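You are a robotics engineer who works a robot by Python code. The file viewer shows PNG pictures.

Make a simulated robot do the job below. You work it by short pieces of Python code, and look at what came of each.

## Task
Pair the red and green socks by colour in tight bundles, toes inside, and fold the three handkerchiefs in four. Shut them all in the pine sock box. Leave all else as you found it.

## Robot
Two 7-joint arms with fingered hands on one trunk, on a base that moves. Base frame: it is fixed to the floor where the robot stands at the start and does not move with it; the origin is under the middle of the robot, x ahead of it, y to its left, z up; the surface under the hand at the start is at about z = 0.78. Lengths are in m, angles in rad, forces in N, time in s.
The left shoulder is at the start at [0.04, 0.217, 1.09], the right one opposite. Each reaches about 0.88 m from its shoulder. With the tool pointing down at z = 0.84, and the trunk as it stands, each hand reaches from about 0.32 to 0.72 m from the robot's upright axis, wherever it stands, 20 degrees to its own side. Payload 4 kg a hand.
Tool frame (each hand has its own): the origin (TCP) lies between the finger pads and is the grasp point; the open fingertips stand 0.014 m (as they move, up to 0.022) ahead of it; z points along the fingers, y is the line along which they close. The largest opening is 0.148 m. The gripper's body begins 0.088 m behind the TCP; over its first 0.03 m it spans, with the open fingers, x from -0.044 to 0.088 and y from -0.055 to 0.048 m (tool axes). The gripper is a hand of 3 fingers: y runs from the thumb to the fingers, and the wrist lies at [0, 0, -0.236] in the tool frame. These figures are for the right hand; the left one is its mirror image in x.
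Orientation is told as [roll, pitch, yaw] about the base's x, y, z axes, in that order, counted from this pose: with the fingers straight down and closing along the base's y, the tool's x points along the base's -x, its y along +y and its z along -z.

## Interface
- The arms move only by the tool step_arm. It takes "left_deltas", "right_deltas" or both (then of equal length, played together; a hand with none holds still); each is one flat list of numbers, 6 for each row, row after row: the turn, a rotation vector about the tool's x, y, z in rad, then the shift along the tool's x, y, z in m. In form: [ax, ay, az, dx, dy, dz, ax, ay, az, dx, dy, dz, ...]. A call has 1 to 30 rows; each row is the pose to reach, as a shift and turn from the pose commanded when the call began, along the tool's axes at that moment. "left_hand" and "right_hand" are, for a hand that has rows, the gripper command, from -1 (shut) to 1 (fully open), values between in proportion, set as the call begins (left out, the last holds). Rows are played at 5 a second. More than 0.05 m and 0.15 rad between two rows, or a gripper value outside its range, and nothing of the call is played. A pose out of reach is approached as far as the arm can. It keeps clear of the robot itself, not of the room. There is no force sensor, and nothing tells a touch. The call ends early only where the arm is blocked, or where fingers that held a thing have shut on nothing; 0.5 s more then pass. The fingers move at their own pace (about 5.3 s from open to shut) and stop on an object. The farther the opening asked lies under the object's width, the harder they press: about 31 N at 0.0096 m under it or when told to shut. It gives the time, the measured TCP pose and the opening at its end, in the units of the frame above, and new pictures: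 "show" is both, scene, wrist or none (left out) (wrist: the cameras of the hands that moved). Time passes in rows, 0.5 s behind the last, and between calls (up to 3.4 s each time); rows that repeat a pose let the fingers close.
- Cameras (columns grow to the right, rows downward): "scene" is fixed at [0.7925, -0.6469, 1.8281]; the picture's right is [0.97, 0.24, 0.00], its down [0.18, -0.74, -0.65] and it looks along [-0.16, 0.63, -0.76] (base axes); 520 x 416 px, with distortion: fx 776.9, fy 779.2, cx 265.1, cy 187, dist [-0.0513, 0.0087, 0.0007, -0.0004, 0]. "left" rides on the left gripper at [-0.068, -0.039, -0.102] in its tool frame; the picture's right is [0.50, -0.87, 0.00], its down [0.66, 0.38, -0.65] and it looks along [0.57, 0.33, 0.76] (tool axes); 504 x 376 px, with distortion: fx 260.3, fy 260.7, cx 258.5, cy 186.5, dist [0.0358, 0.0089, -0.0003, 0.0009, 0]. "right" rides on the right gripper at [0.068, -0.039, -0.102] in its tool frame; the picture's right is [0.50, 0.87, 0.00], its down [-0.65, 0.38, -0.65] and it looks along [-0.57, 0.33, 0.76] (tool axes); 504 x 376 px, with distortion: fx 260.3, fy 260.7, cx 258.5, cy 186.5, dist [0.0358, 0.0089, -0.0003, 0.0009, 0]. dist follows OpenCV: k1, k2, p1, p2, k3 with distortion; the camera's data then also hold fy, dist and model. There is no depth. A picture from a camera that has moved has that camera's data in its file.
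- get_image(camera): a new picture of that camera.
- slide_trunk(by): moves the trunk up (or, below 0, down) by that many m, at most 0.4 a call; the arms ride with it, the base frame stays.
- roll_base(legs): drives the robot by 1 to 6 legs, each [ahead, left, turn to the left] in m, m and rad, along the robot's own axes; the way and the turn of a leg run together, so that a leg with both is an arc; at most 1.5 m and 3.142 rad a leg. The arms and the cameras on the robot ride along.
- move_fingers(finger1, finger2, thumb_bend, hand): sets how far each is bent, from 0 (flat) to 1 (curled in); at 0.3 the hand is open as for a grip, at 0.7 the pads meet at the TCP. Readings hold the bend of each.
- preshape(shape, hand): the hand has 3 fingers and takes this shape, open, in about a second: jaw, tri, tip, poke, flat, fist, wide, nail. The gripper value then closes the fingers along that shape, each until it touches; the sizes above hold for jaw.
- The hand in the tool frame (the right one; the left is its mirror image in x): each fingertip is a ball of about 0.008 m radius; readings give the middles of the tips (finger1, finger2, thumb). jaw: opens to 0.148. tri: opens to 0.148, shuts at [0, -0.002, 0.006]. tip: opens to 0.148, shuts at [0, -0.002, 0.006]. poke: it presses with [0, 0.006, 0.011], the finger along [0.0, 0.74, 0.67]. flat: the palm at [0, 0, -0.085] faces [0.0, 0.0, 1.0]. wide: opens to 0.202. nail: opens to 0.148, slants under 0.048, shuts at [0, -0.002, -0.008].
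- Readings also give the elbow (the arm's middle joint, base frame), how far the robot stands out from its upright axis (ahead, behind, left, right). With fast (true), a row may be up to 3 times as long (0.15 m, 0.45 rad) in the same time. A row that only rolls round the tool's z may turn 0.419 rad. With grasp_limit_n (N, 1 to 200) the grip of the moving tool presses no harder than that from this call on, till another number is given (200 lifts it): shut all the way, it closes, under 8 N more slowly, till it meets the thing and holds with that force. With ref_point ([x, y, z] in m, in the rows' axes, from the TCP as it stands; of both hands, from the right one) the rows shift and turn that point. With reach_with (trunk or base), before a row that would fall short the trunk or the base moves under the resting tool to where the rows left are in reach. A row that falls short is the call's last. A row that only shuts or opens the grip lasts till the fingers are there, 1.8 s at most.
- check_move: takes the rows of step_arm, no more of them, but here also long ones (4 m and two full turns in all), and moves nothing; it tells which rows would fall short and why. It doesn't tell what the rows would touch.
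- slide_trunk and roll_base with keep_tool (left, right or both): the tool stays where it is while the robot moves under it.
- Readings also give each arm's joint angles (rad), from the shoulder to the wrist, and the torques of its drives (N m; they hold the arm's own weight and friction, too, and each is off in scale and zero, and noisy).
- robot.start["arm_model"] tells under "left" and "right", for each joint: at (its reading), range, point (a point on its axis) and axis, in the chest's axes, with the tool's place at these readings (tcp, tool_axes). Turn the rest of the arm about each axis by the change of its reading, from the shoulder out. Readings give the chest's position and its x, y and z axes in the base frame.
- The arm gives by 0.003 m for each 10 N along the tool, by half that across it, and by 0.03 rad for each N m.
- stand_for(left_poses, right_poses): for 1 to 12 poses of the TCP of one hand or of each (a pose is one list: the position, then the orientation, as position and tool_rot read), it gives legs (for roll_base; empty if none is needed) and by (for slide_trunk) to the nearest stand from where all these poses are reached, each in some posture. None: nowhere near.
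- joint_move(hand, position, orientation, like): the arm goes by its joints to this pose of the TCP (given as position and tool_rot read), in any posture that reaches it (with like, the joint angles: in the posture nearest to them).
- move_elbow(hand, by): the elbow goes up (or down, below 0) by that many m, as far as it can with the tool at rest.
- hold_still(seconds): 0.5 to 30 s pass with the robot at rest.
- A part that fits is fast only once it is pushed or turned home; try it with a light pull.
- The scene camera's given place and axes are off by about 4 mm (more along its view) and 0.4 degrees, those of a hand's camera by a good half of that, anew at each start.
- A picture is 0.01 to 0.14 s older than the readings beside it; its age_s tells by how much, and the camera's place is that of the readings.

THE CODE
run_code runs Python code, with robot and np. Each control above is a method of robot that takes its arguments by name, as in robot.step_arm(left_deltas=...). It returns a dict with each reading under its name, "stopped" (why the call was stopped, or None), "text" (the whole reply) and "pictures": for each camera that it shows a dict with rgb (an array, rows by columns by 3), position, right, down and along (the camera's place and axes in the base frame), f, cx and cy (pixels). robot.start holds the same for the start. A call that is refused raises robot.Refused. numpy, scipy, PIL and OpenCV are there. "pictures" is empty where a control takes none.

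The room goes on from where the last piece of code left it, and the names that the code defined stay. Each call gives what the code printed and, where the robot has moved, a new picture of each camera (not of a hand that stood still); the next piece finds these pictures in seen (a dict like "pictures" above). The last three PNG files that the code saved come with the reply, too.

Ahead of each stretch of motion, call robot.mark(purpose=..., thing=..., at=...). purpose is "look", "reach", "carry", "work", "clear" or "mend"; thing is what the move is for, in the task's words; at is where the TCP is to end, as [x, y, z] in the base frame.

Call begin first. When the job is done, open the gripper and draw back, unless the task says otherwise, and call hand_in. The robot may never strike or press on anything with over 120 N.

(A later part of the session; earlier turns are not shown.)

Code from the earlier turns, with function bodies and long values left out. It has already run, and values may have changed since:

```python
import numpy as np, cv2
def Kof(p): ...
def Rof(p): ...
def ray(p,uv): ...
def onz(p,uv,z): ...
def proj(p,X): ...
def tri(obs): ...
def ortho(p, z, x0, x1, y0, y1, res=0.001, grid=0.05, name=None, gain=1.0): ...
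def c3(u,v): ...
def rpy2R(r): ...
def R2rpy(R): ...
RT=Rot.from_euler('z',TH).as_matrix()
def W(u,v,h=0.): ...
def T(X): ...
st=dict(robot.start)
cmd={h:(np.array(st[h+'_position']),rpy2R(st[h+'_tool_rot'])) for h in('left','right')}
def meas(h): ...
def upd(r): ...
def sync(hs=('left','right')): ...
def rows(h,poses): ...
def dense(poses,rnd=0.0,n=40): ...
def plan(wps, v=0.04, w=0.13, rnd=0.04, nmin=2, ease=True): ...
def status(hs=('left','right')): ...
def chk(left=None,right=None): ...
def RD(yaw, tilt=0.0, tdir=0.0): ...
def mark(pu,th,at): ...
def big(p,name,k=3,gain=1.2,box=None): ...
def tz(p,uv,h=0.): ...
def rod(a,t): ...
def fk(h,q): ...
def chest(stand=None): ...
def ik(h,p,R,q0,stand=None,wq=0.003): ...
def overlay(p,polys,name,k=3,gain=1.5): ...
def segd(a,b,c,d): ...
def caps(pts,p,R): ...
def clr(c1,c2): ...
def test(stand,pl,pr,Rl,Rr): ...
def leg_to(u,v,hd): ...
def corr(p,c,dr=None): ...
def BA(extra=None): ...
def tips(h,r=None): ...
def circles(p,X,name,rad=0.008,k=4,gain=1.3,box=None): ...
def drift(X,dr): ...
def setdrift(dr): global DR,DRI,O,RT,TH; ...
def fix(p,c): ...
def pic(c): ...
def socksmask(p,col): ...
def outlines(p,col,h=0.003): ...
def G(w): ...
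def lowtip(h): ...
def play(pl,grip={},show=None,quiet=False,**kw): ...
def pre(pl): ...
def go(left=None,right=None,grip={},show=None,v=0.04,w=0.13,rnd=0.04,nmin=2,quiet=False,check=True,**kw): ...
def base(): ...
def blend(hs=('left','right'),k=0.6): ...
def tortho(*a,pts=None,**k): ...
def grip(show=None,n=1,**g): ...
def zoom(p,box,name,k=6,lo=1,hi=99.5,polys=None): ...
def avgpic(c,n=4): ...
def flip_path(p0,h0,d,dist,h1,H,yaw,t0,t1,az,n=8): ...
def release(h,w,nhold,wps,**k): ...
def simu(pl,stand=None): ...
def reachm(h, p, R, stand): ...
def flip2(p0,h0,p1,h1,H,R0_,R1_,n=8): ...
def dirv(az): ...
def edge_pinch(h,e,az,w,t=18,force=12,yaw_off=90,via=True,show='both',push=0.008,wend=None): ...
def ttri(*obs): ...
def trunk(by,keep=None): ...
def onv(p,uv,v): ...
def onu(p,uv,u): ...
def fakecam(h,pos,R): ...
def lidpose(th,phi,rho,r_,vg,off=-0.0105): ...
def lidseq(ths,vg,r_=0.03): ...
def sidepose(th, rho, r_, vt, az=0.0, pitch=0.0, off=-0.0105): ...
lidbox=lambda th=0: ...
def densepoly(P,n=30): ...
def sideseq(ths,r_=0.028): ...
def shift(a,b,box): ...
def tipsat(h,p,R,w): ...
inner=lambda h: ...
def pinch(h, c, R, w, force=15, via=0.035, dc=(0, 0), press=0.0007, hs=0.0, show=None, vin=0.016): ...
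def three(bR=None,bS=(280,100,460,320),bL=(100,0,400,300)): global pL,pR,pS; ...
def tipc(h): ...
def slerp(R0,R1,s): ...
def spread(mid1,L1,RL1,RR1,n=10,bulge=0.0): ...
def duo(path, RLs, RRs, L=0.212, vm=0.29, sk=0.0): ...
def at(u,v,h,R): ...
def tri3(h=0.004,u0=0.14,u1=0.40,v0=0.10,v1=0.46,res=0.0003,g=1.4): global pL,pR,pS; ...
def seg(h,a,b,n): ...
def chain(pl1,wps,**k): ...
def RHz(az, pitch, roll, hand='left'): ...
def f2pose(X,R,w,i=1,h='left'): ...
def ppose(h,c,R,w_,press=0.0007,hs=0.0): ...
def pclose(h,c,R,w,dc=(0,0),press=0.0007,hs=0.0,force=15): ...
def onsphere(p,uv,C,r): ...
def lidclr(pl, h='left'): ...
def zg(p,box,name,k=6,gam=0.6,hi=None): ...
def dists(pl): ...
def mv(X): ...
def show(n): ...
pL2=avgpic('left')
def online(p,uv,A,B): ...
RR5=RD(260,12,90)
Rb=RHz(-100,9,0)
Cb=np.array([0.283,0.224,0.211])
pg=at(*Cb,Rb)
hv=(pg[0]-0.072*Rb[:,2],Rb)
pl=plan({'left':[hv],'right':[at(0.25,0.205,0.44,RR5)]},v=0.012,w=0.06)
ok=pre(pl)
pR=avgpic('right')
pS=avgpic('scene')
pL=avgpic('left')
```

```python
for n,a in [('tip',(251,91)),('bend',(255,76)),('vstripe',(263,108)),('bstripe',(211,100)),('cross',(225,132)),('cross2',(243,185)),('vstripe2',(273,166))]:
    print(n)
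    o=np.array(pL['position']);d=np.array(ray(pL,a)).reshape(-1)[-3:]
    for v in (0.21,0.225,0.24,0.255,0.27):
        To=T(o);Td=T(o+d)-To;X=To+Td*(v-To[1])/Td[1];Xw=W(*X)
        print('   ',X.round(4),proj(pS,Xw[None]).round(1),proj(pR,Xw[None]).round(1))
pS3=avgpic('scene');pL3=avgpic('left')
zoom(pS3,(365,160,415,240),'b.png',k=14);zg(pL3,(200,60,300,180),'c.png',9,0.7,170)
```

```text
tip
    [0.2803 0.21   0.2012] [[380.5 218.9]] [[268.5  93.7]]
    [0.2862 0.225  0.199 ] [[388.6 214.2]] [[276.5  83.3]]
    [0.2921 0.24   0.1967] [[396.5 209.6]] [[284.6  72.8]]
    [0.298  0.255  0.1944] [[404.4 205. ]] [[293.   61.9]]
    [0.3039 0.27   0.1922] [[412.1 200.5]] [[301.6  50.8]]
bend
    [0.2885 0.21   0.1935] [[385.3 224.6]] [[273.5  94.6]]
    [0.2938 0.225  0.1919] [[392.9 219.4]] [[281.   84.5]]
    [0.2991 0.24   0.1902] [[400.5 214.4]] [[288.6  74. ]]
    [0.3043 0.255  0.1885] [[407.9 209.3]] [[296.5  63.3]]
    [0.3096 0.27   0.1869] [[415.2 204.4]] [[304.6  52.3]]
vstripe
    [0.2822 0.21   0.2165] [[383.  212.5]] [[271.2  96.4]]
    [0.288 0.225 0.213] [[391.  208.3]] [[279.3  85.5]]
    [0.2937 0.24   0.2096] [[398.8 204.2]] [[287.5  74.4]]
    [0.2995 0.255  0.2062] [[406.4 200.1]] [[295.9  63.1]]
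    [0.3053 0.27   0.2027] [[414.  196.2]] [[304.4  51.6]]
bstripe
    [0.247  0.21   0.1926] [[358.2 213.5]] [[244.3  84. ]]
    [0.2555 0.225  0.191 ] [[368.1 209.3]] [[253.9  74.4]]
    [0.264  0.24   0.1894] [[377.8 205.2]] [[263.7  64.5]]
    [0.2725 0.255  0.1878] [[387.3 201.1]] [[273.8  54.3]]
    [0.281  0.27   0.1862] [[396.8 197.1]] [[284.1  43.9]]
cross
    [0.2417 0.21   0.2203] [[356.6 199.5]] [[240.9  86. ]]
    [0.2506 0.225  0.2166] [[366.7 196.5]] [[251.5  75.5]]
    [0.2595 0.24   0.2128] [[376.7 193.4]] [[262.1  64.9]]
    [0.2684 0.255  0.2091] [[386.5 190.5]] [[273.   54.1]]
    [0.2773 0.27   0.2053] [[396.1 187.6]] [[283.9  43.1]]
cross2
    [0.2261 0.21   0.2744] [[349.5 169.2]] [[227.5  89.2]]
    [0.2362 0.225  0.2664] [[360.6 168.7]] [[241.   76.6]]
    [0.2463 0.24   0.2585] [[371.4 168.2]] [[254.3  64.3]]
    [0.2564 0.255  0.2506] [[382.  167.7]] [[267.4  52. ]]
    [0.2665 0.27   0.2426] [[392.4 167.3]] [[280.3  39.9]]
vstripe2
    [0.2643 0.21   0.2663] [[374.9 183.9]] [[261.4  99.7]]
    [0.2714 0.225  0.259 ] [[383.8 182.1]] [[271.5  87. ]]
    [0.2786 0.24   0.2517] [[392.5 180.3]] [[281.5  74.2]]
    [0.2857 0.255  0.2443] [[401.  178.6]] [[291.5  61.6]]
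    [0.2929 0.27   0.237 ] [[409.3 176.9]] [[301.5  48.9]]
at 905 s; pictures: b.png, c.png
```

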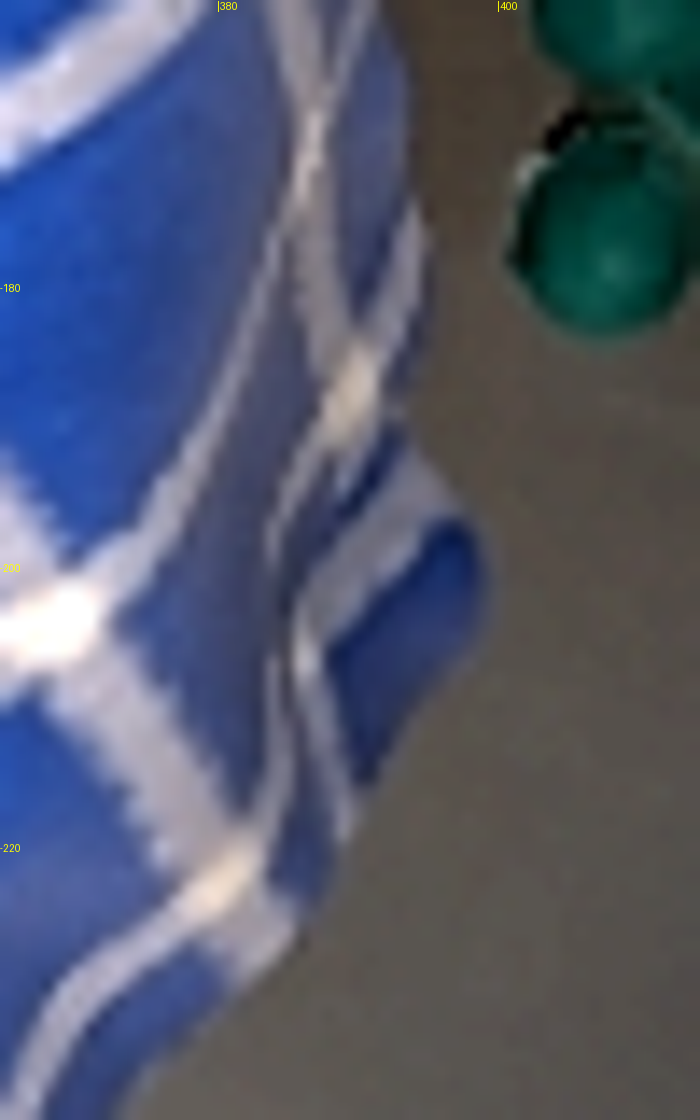

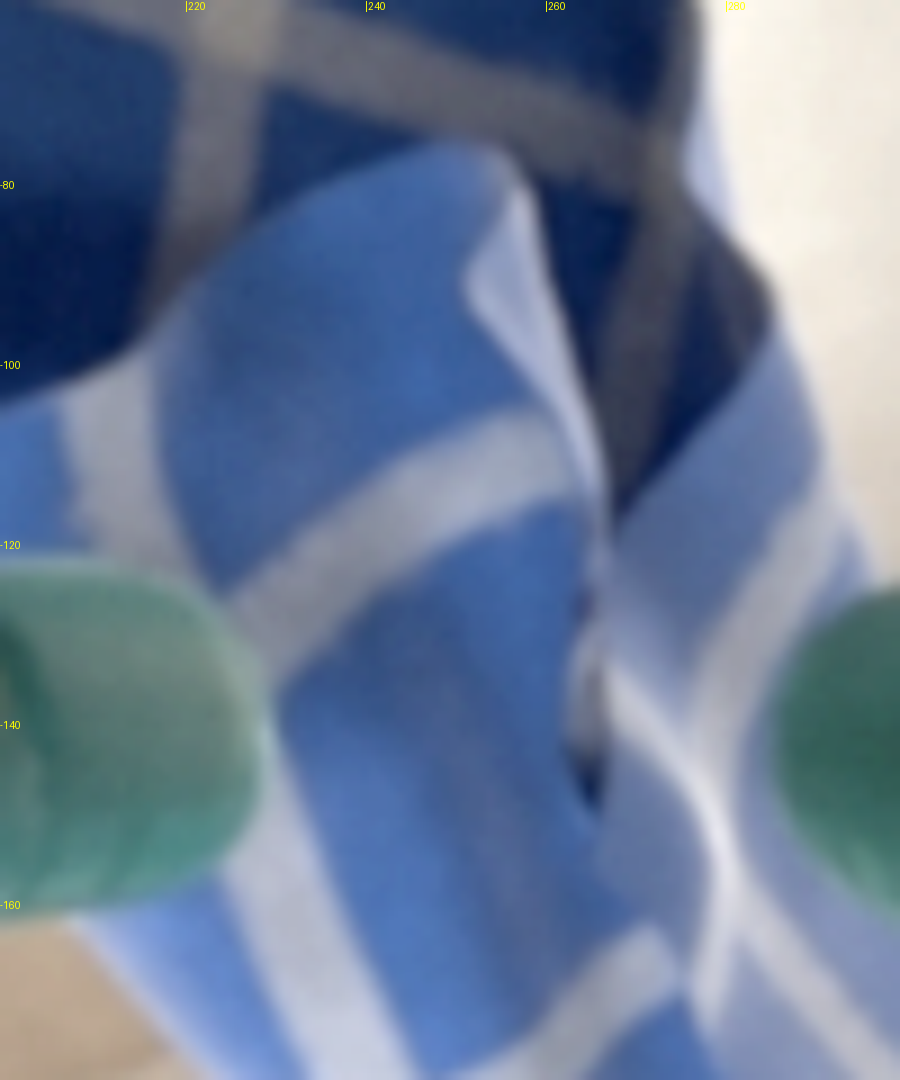

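```python
ttri((pR,(287,69)),(pS,(398.5,203)),(pL,(262,105)))
ttri((pS,(389,218)),(pL,(251,91)))
Rb=RHz(-103,10,56);Cb=np.array([0.2915,0.2295,0.2135]);pg=at(*Cb,Rb);print(T(tipsat('left',*pg,0.027)))
hv=(pg[0]-0.042*Rb[:,2],Rb)
pl=plan({'left':[hv]},v=0.02,w=0.13)
ok=pre(pl);print(ok,len(pl['left']));simu(pl);lidclr({'left':pl['left']+[pg]})
if ok:
    mark('reach','blue handkerchief',W(*Cb));play(pl,grip={'left':G(0.027)})
    pL0=pL;pR=avgpic('right');pS=avgpic('scene');pL=avgpic('left')
    zg(pR,(200,0,340,150),'a.png',7,0.8,200);zoom(pS,(350,140,450,240),'b.png',k=9);zg(pL,(170,40,350,220),'c.png',6,0.7,170)
```

```text
[0.2929 0.2443 0.2066] [array([0.8, 1.3]), array([0.7, 0.3]), array([-3.8,  1.9])]
[0.2871 0.2215 0.1982] [array([-0.9, -1.5]), array([ 1.8, -3.2])]
[[0.3014 0.2306 0.1945]
 [0.2705 0.2341 0.215 ]
 [0.3025 0.2238 0.2311]]
True 10
[(0, 0, 254), (0, 0, 253), (0, 0, 252), (0, 0, 250), (0, 0, 249), (0, 0, 247), (0, 0, 246), (0, 0, 244), (0, 0, 243), (0, 0, 243)]
{'left': array([ 1.0626,  0.5381, -0.9322,  1.2563, -1.2019,  1.4593, -1.1445]), 'right': array([ 2.284 ,  0.2485, -1.857 ,  1.1521, -1.4161,  1.9895, -2.8147])}
[(52, 50, 0), (53, 49, 0), (54, 48, 0), (56, 46, 0), (58, 46, 0), (60, 45, 0), (62, 44, 0), (64, 44, 0), (66, 44, 0), (66, 44, 0), (101, 34, 0)]
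[ 1.04  0.48 -0.94  1.3  -1.22  1.36 -1.07]
left T [0.3026 0.2754 0.2225] err mm [ 0.4 -0.3  0.7] rot err 0.006 w 0.0262 q [1.049, 0.546, -0.927, 1.285, -1.208, 1.44, -1.134] elb [0.1096 0.6419 0.226 ]
at 908 s; pictures: scene, left, a.png, b.png, c.png
```

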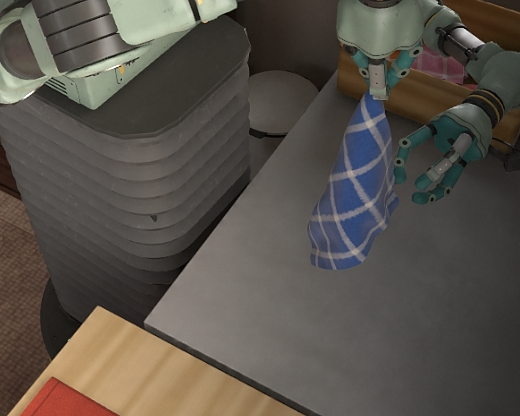

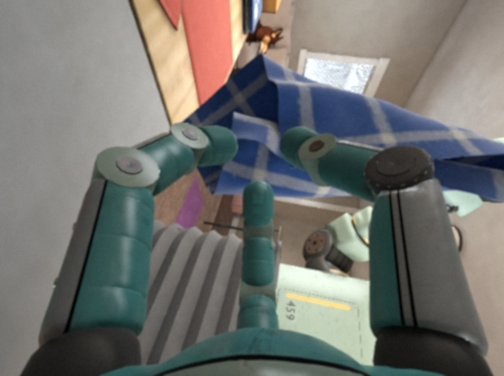

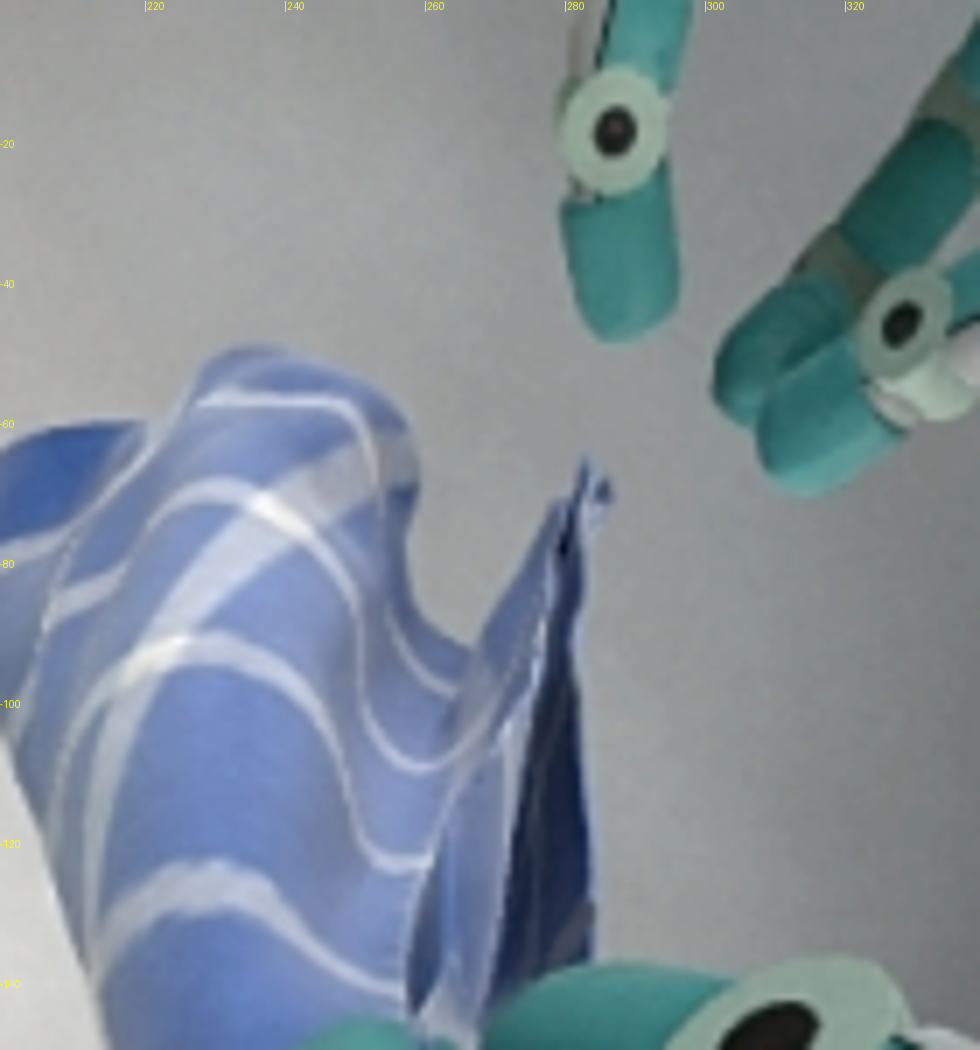

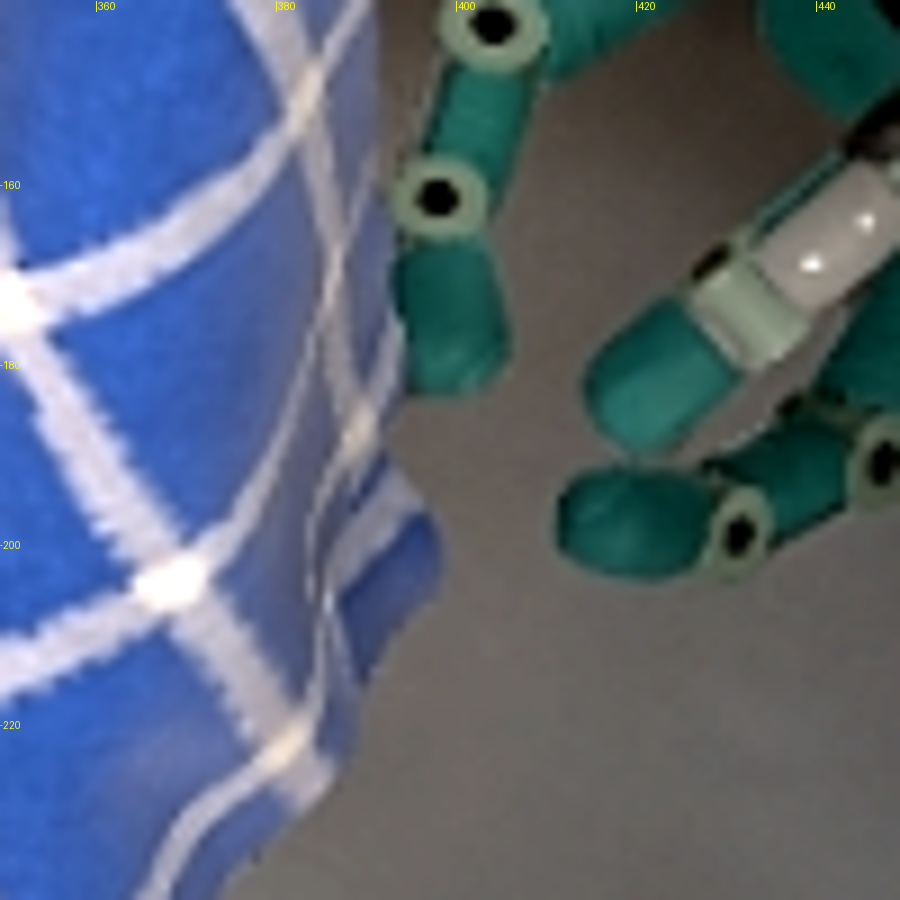

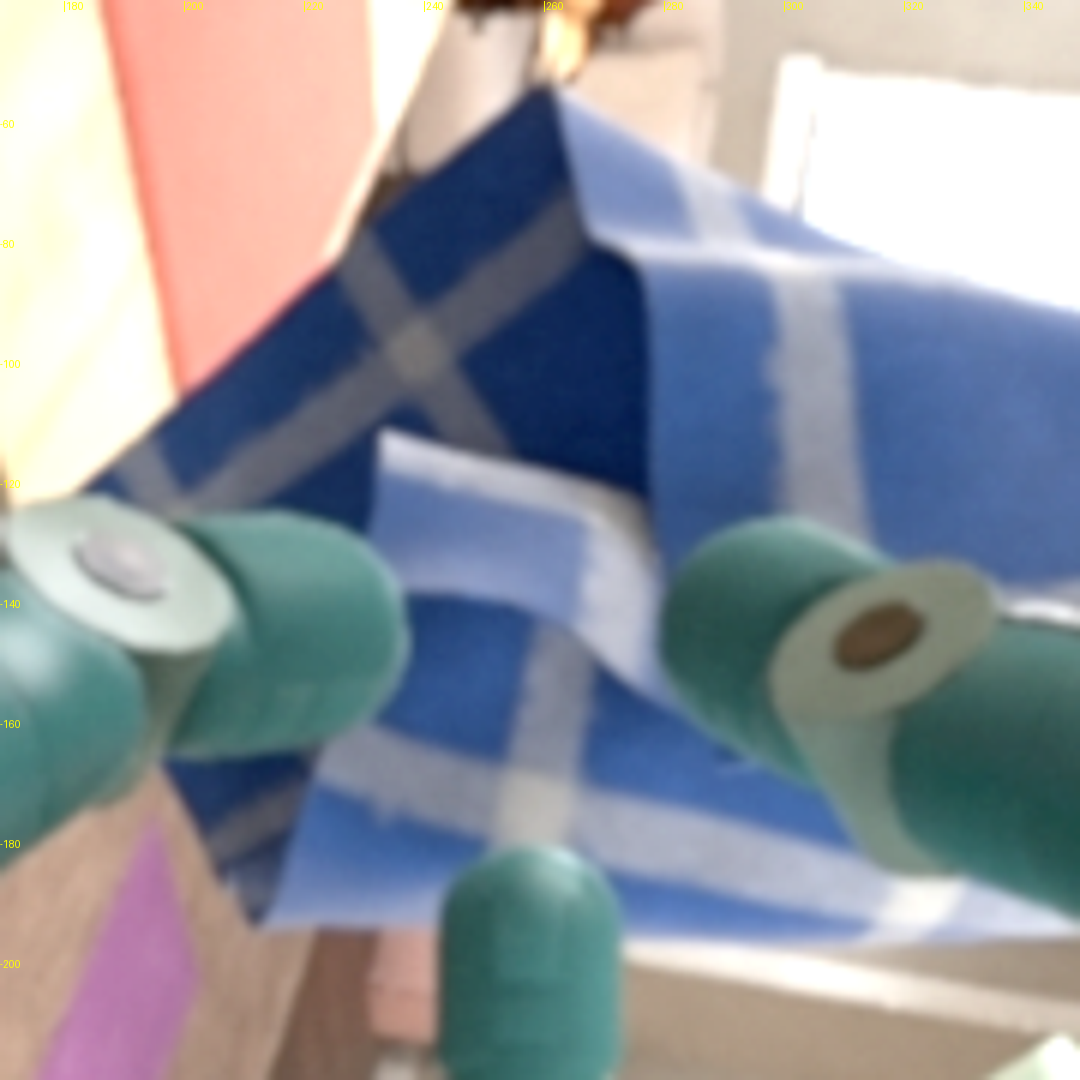

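```python
for n,a,b in [('bstripe',(234,114),(251,91)),('bstripe',(234,114),(257,80)),('corner',(230,139),(251,91)),('corner',(230,139),(263,106)),('vstripe',(272,151),(264,135)),('vstripe',(272,151),(265,122)),('lobe cross',(259,175),(225,132)),('lobe bs',(222,165),(211,100))]:
    print(n,end=' ');X=ttri((pL,a),(pL0,b));print('     S',proj(pS,W(*X)[None]).round(0),'R',proj(pR,W(*X)[None]).round(0))
ttri((pL,(234,114)),(pS,(389,216)));ttri((pL,(230,139)),(pS,(398,203)));ttri((pL,(272,151)),(pS,(394,193)))
print(proj(pL,W(*Cb)[None]),proj(pL,W(0.2875,0.2305,0.2135)[None]))
```

```text
bstripe [0.2864 0.2167 0.1973] [array([3.5, 5.4]), array([ 2., -6.])]
     S [[386. 219.]] R [[274.  89.]]
bstripe [0.2913 0.2178 0.1955] [array([0.1, 0.2]), array([ 0. , -0.2])]
     S [[390. 221.]] R [[278.  90.]]
corner [0.2914 0.2405 0.1976] [array([-1.4, -1.6]), array([-0.4,  2.1])]
     S [[396. 209.]] R [[284.  72.]]
corner [0.3012 0.2538 0.2038] [array([2.2, 3. ]), array([ 1. , -3.4])]
     S [[407. 202.]] R [[296.  64.]]
vstripe [0.2858 0.2414 0.2257] [array([0.5, 0.7]), array([ 0.1, -0.7])]
     S [[395. 194.]] R [[284.  72.]]
vstripe [0.2873 0.239  0.2223] [array([-4.1, -4.6]), array([-0.7,  5.7])]
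     S [[395. 197.]] R [[284.  75.]]
lobe cross [0.2554 0.2355 0.2156] [array([-1.6, -2. ]), array([-0.3,  2.6])]
     S [[373. 193.]] R [[258.  68.]]
lobe bs [0.263  0.2391 0.19  ] [array([-0.5, -0.6]), array([-0.1,  0.9])]
     S [[377. 205.]] R [[263.  65.]]
[0.2904 0.2208 0.1975] [array([2. , 4.5]), array([1. , 2.1])]
[0.2923 0.2458 0.2012] [array([2. , 4.1]), array([0.7, 1.8])]
[0.2843 0.2407 0.2259] [array([0.8, 1.6]), array([0.2, 0.8])]
[[257.1201 129.2906]] [[256.7083 135.0927]]
at 908 s; pictures: none, as the robot has not moved
```

```python
Cb=np.array([0.2925,0.2255,0.2125]);pg=at(*Cb,Rb)
mark('reach','blue handkerchief',W(*Cb))
go(left=pg,v=0.012,grip={'left':G(0.030)})
pR=avgpic('right');pS=avgpic('scene');pL=avgpic('left')
zg(pR,(200,0,340,150),'a.png',7,0.8,200);zoom(pS,(350,140,450,240),'b.png',k=9);zg(pL,(170,60,350,240),'c.png',6,0.7,200)
print(proj(pL,tipc('left')[None]))
```

```text
left T [0.2943 0.2308 0.2137] err mm [ 0.3 -0.6  0.2] rot err 0.005 w 0.0297 q [1.035, 0.475, -0.941, 1.312, -1.23, 1.342, -1.063] elb [0.1155 0.6176 0.216 ]
[[257.202  169.1406]]
at 909 s; pictures: scene, left, a.png, b.png, c.png
```

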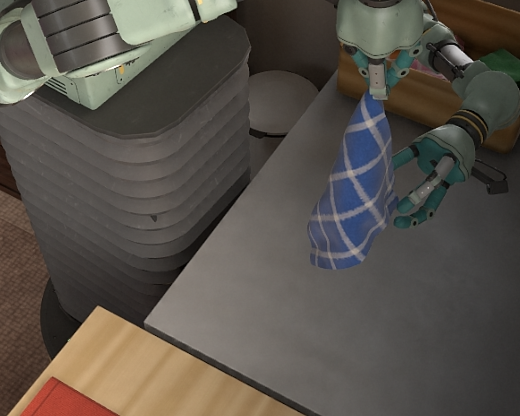

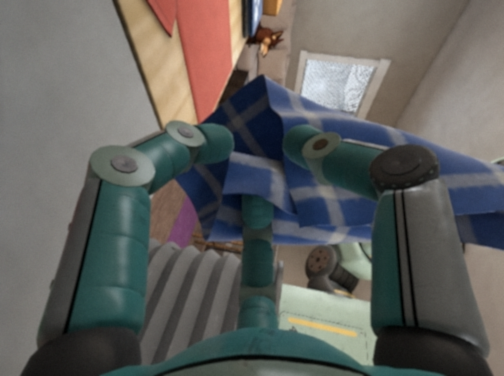

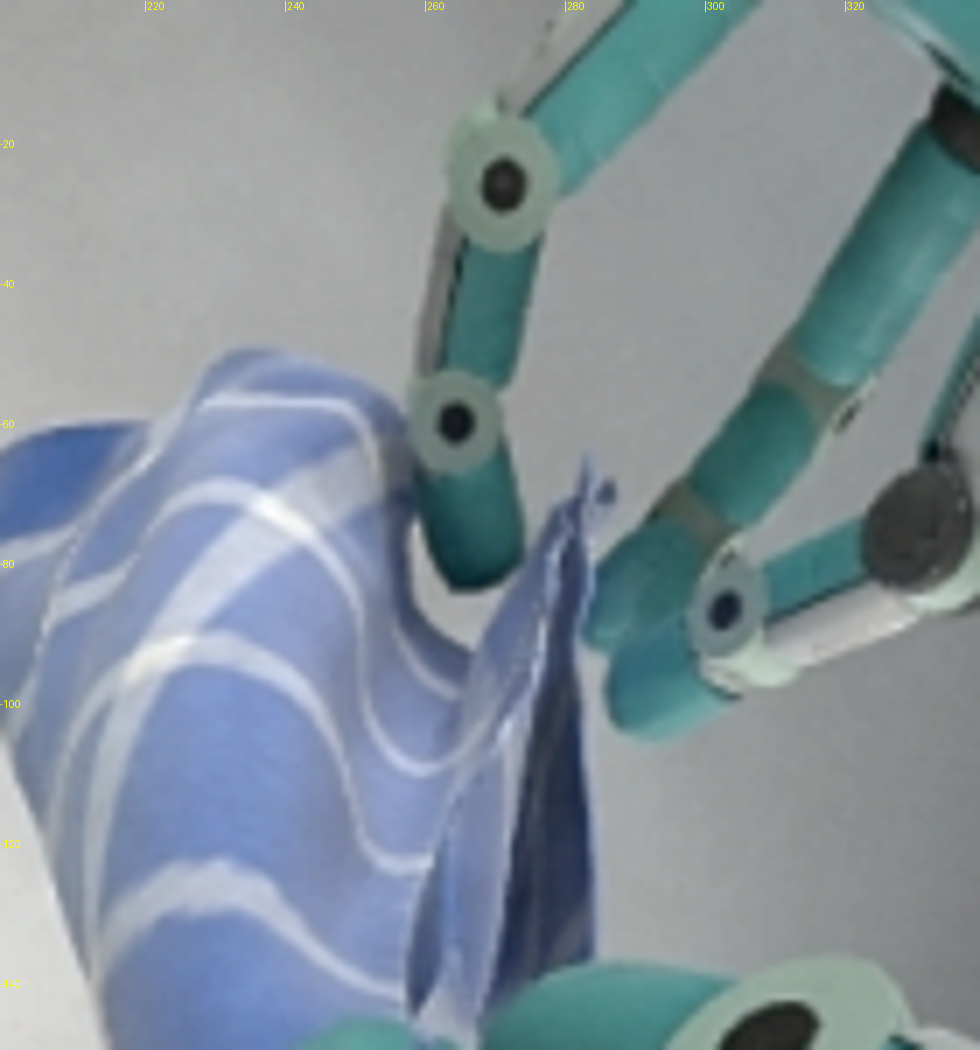

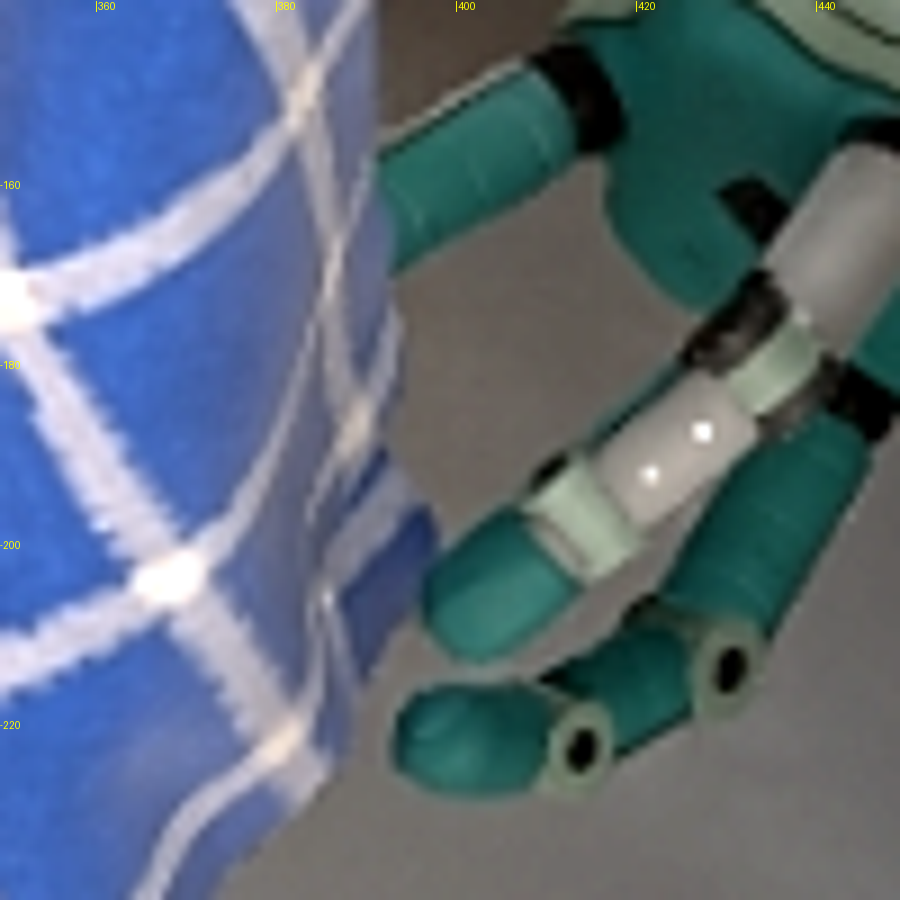

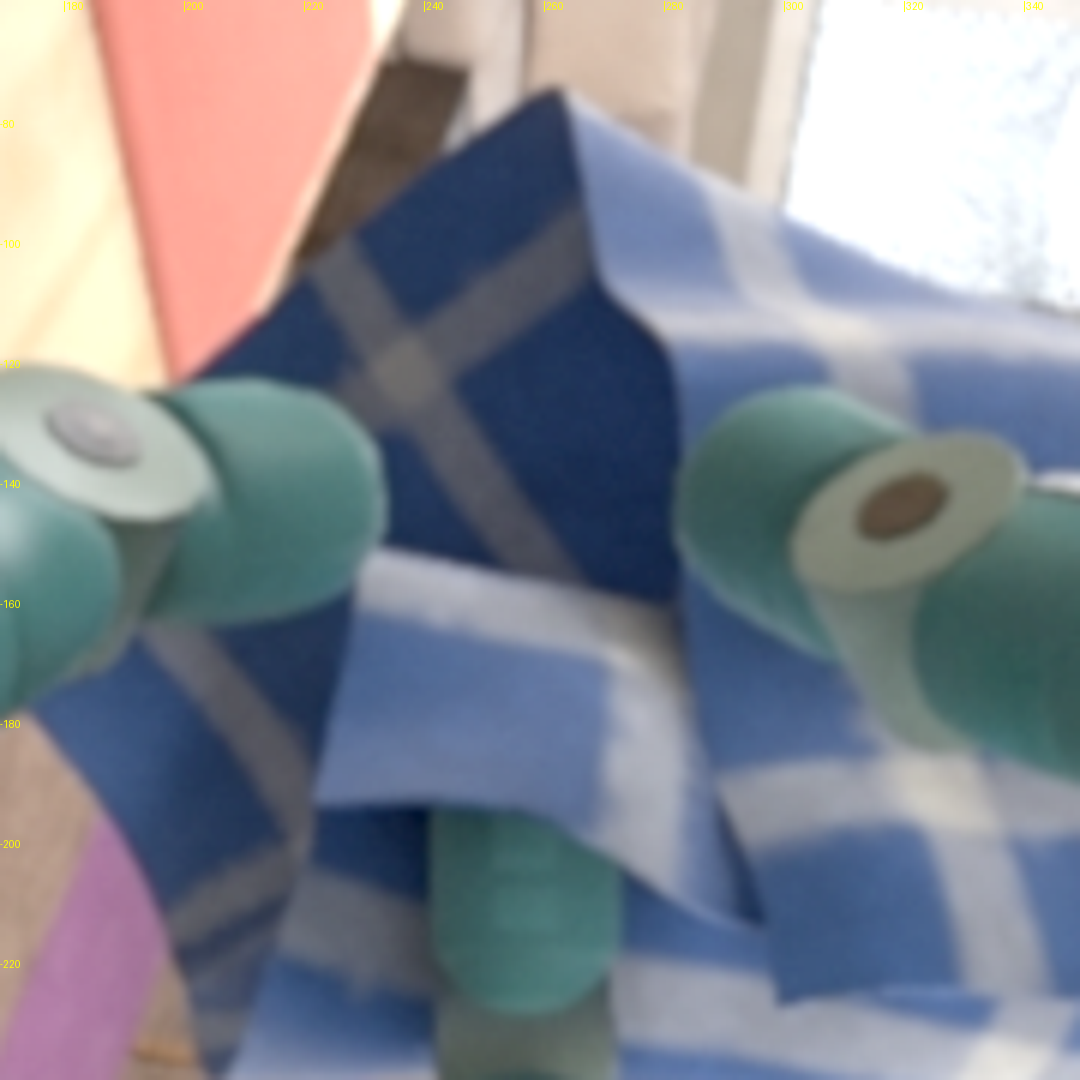

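```python
p0=cmd['left'][0];d=RT@np.array([-0.004,0.0,-0.0015]);n=7
play({'left':[(p0+d*min(1,2*s),Rb) for s in np.linspace(1/n,1,n)]},grip={'left':-1},grasp_limit_n=15);print(st['left_fingertips'],st['right_fingertips'])
pR=avgpic('right');pS=avgpic('scene');pL=avgpic('left')
zg(pR,(200,0,340,150),'a.png',7,0.8,200);zoom(pS,(350,140,450,240),'b.png',k=9);zg(pL,(170,60,350,240),'c.png',6,0.7,200)
print(np.linalg.norm(tipc('left')-tipc('right')))
```

```text
left T [0.2906 0.2312 0.2121] err mm [ 0.7 -0.3  0.1] rot err 0.005 w 0.0 q [1.025, 0.482, -0.939, 1.332, -1.23, 1.332, -1.054] elb [0.1137 0.6202 0.213 ]
[[-0.0052, 0.0041, 0.0084], [0.0074, 0.0028, 0.0085], [-0.0002, -0.006, 0.0061]] [[0.0095, 0.0069, 0.0079], [-0.0043, 0.0087, 0.006], [-0.0001, -0.004, 0.0073]]
0.2331169234525885
at 913 s; pictures: scene, left, a.png, b.png, c.png
```

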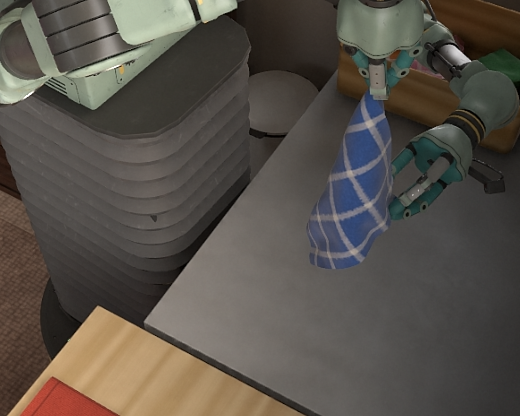

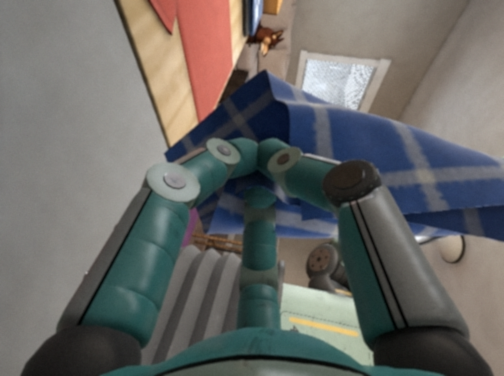

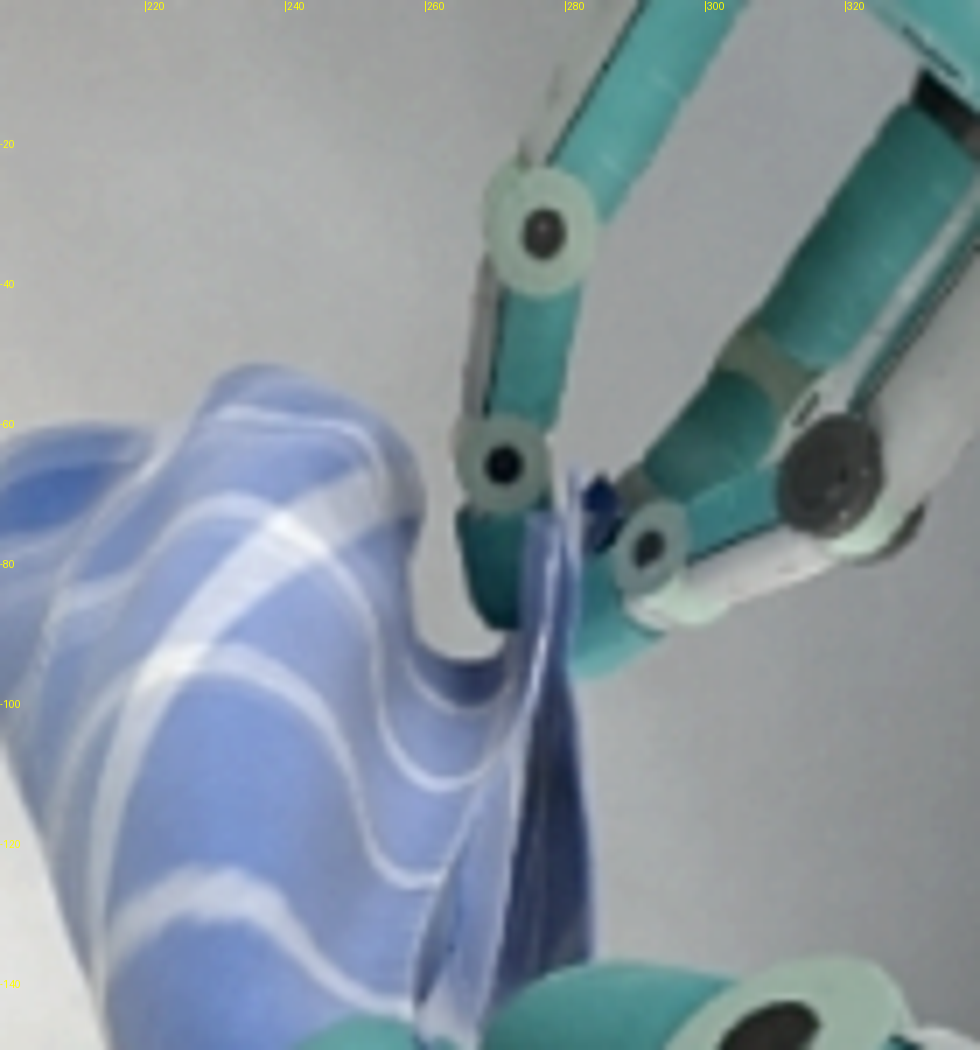

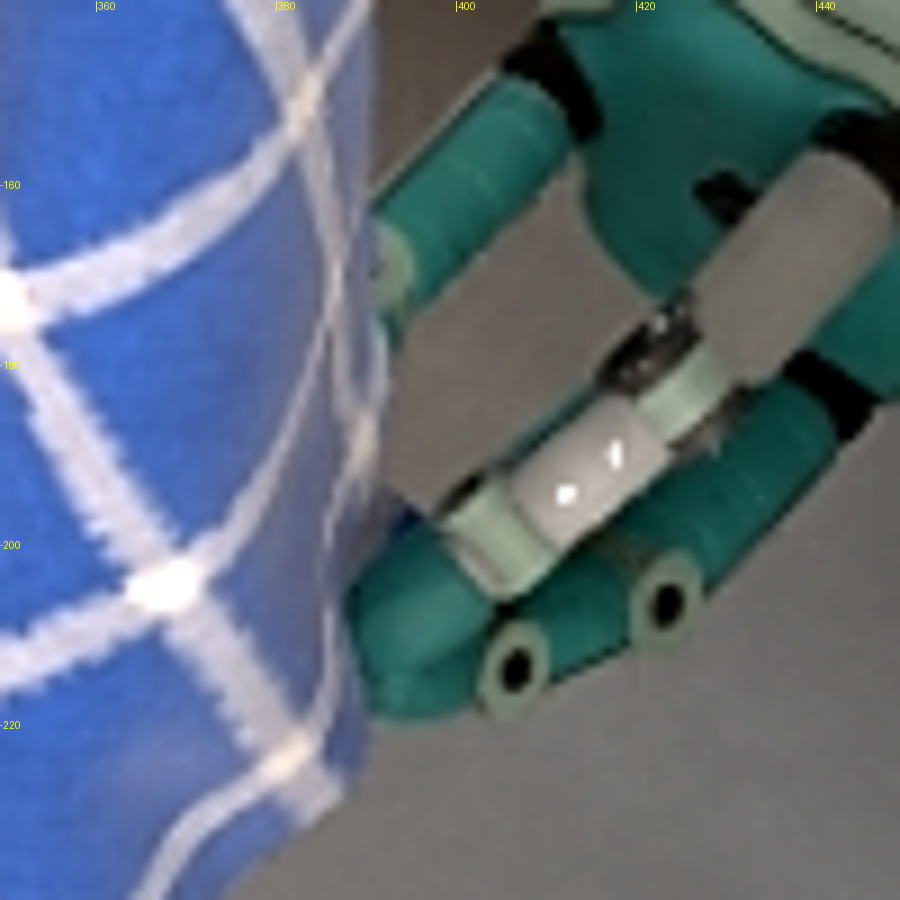

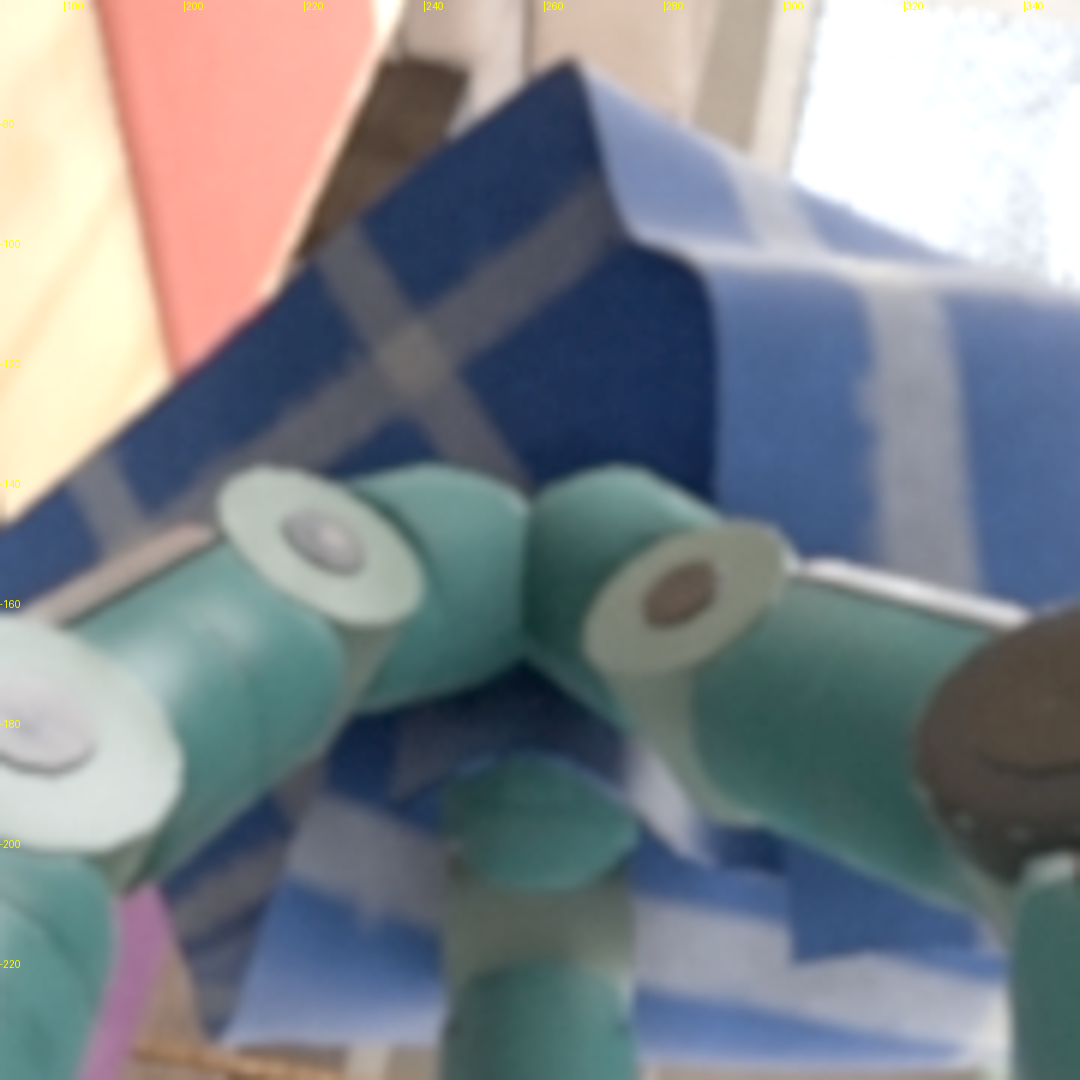

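```python
RLs0=RD(33,16,-75);RRs0=RD(262,44,82)
wl,wr_=spread((0.30,0.315,0.29),0.228,RLs0,RRs0,bulge=0.025)
pl=plan({'left':wl,'right':wr_},v=0.02,w=0.09,rnd=0.0)
ok=pre(pl);print(ok,len(pl['left']),dists(pl));simu(pl);lidclr(pl)
if ok:
    mark('work','blue handkerchief',wl[-1][0]);play(pl)
    print(st['left_fingertips'],st['right_fingertips'])
```

```text
L0 0.2331
True 16 [0.232, 0.231, 0.229, 0.228, 0.227, 0.225, 0.225, 0.225, 0.224, 0.224, 0.224, 0.225, 0.226, 0.227, 0.227, 0.228]
[(0, 0, 228), (0, 0, 228), (0, 0, 226), (0, 0, 226), (0, 0, 224), (0, 0, 223), (0, 0, 221), (0, 0, 220), (0, 0, 218), (0, 0, 217), (0, 0, 216), (0, 0, 215), (0, 0, 213), (0, 0, 212), (0, 0, 211), (0, 0, 210)]
{'left': array([ 1.8115,  0.7347, -1.4634,  1.5824, -1.9058,  1.9104, -0.6335]), 'right': array([ 1.7696,  0.614 , -1.6022,  1.5039, -1.2737,  1.2368, -2.6405])}
[(102, 36, 0), (97, 48, 0), (91, 65, 0), (86, 83, 0), (83, 101, 0), (84, 120, 0), (86, 139, 0), (90, 157, 0), (97, 174, 0), (104, 189, 0), (112, 200, 0), (121, 209, 0), (130, 217, 0), (139, 224, 0), (146, 229, 0), (148, 231, 0)]
[ 1.81  0.73 -1.46  1.58 -1.91  1.91 -0.63]
left T [0.3    0.4307 0.2962] err mm [ 0.5 -0.   0.4] rot err 0.002 w 0.0 q [1.813, 0.744, -1.466, 1.606, -1.899, 1.901, -0.616] elb [0.1039 0.6985 0.443 ]
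right T [0.2993 0.196  0.2951] err mm [-0.4 -0.8  0.8] rot err 0.004 w 0.0 q [1.772, 0.63, -1.606, 1.536, -1.274, 1.216, -2.62] elb [ 0.0606 -0.1498  0.432 ]
[[-0.0005, 0.0056, 0.0055], [0.0111, 0.0017, 0.009], [-0.0002, -0.006, 0.0061]] [[0.0095, 0.0069, 0.0079], [-0.0043, 0.0087, 0.006], [-0.0001, -0.004, 0.0073]]
at 917 s; pictures: scene, right, left
```

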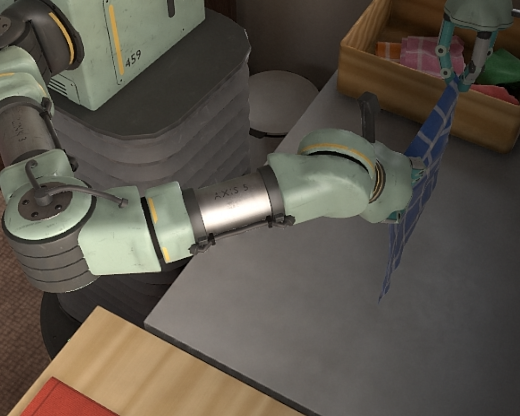

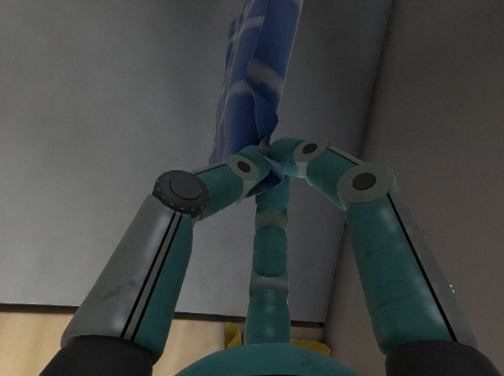

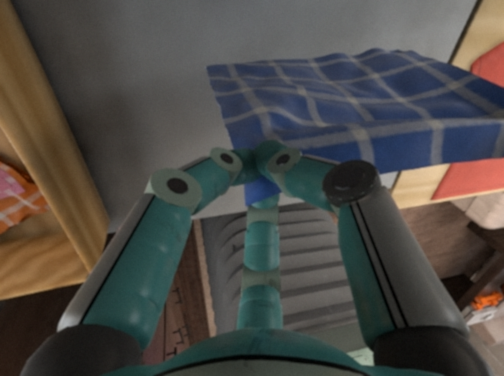

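```python
pR=avgpic('right');pS=avgpic('scene');pL=avgpic('left')
zoom(pR,(0,0,504,376),'a.png',k=2);zoom(pS,(300,60,480,330),'b.png',k=4);zoom(pL,(0,0,504,376),'c.png',k=2)
print(T(pR['position']),T(pL['position']))
```

```text
[0.2545 0.1809 0.4157] [0.373  0.4617 0.3991]
at 918 s; pictures: a.png, b.png, c.png
```

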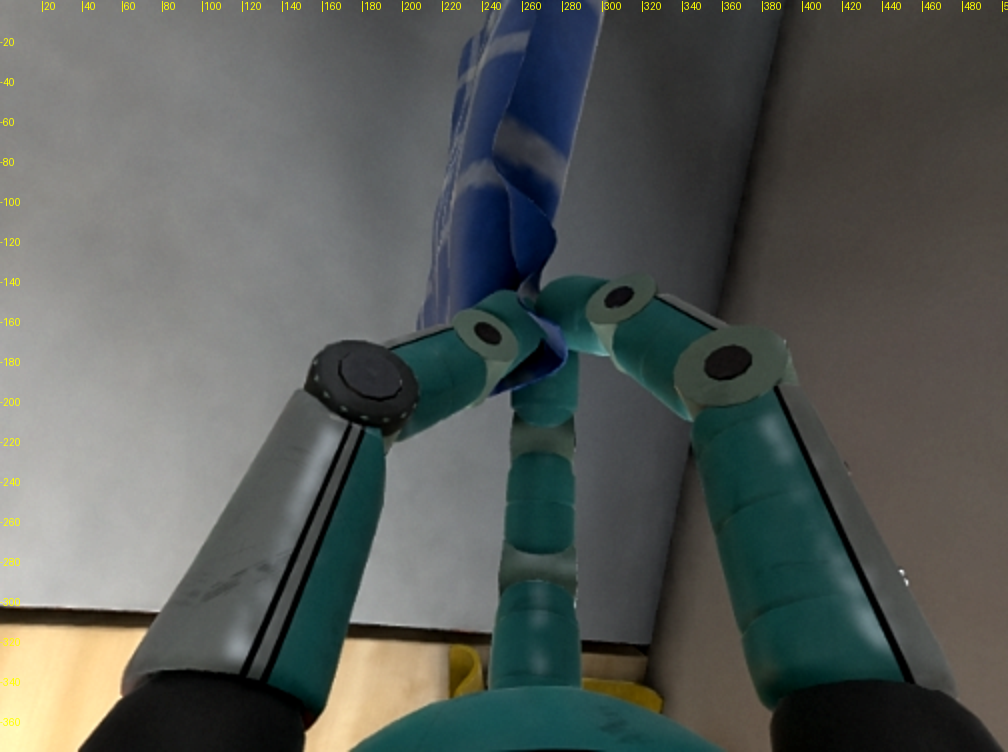

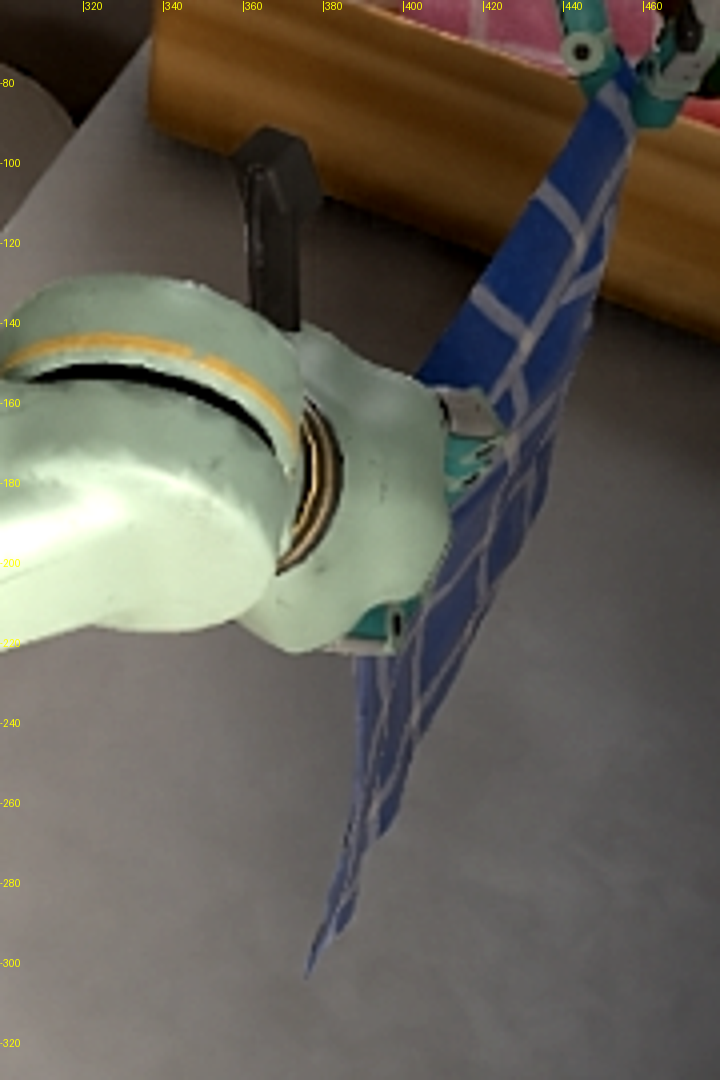

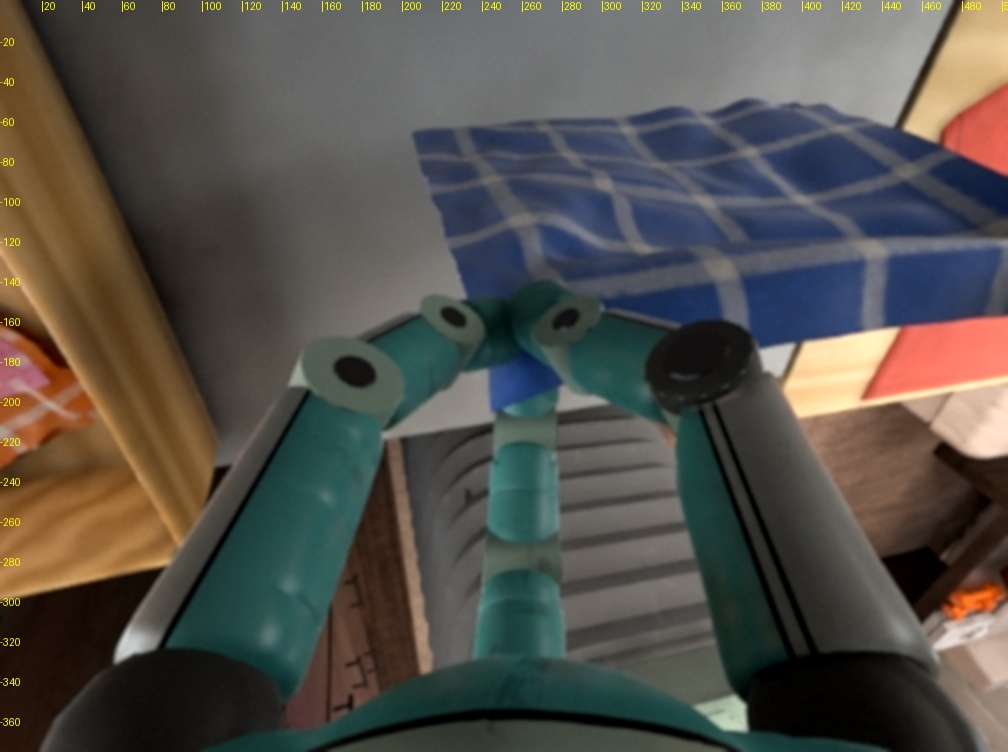

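```python
ttri((pL,(206,64)),(pS,(436,183)))
ttri((pL,(372,48)),(pS,(376,304)))
ttri((pL,(355,55)),(pS,(382,293)))
ttri((pL,(309,58)),(pS,(395,268)))
ttri((pL,(271,60)),(pS,(405,243)))
ttri((pL,(229,63)),(pS,(425,203)))
zg(pL,(190,30,440,160),'c.png',5,0.8,200);zoom(pS,(360,150,450,320),'b.png',k=7)
```

```text
[0.3012 0.429  0.068 ] [array([0.1, 1.4]), array([0.8, 0.5])]
[0.3077 0.1858 0.033 ] [array([-0.5,  2.9]), array([2.1, 1.2])]
[0.3031 0.2101 0.0312] [array([ 0.1, -0.4]), array([-0.3, -0.2])]
[0.2983 0.2744 0.0152] [array([ 0.1, -1. ]), array([-0.7, -0.4])]
[0.294  0.3312 0.0112] [array([-0. ,  0.4]), array([0.3, 0.2])]
[0.2974 0.3982 0.046 ] [array([0. , 1.2]), array([0.7, 0.4])]
at 918 s; pictures: c.png, b.png
```

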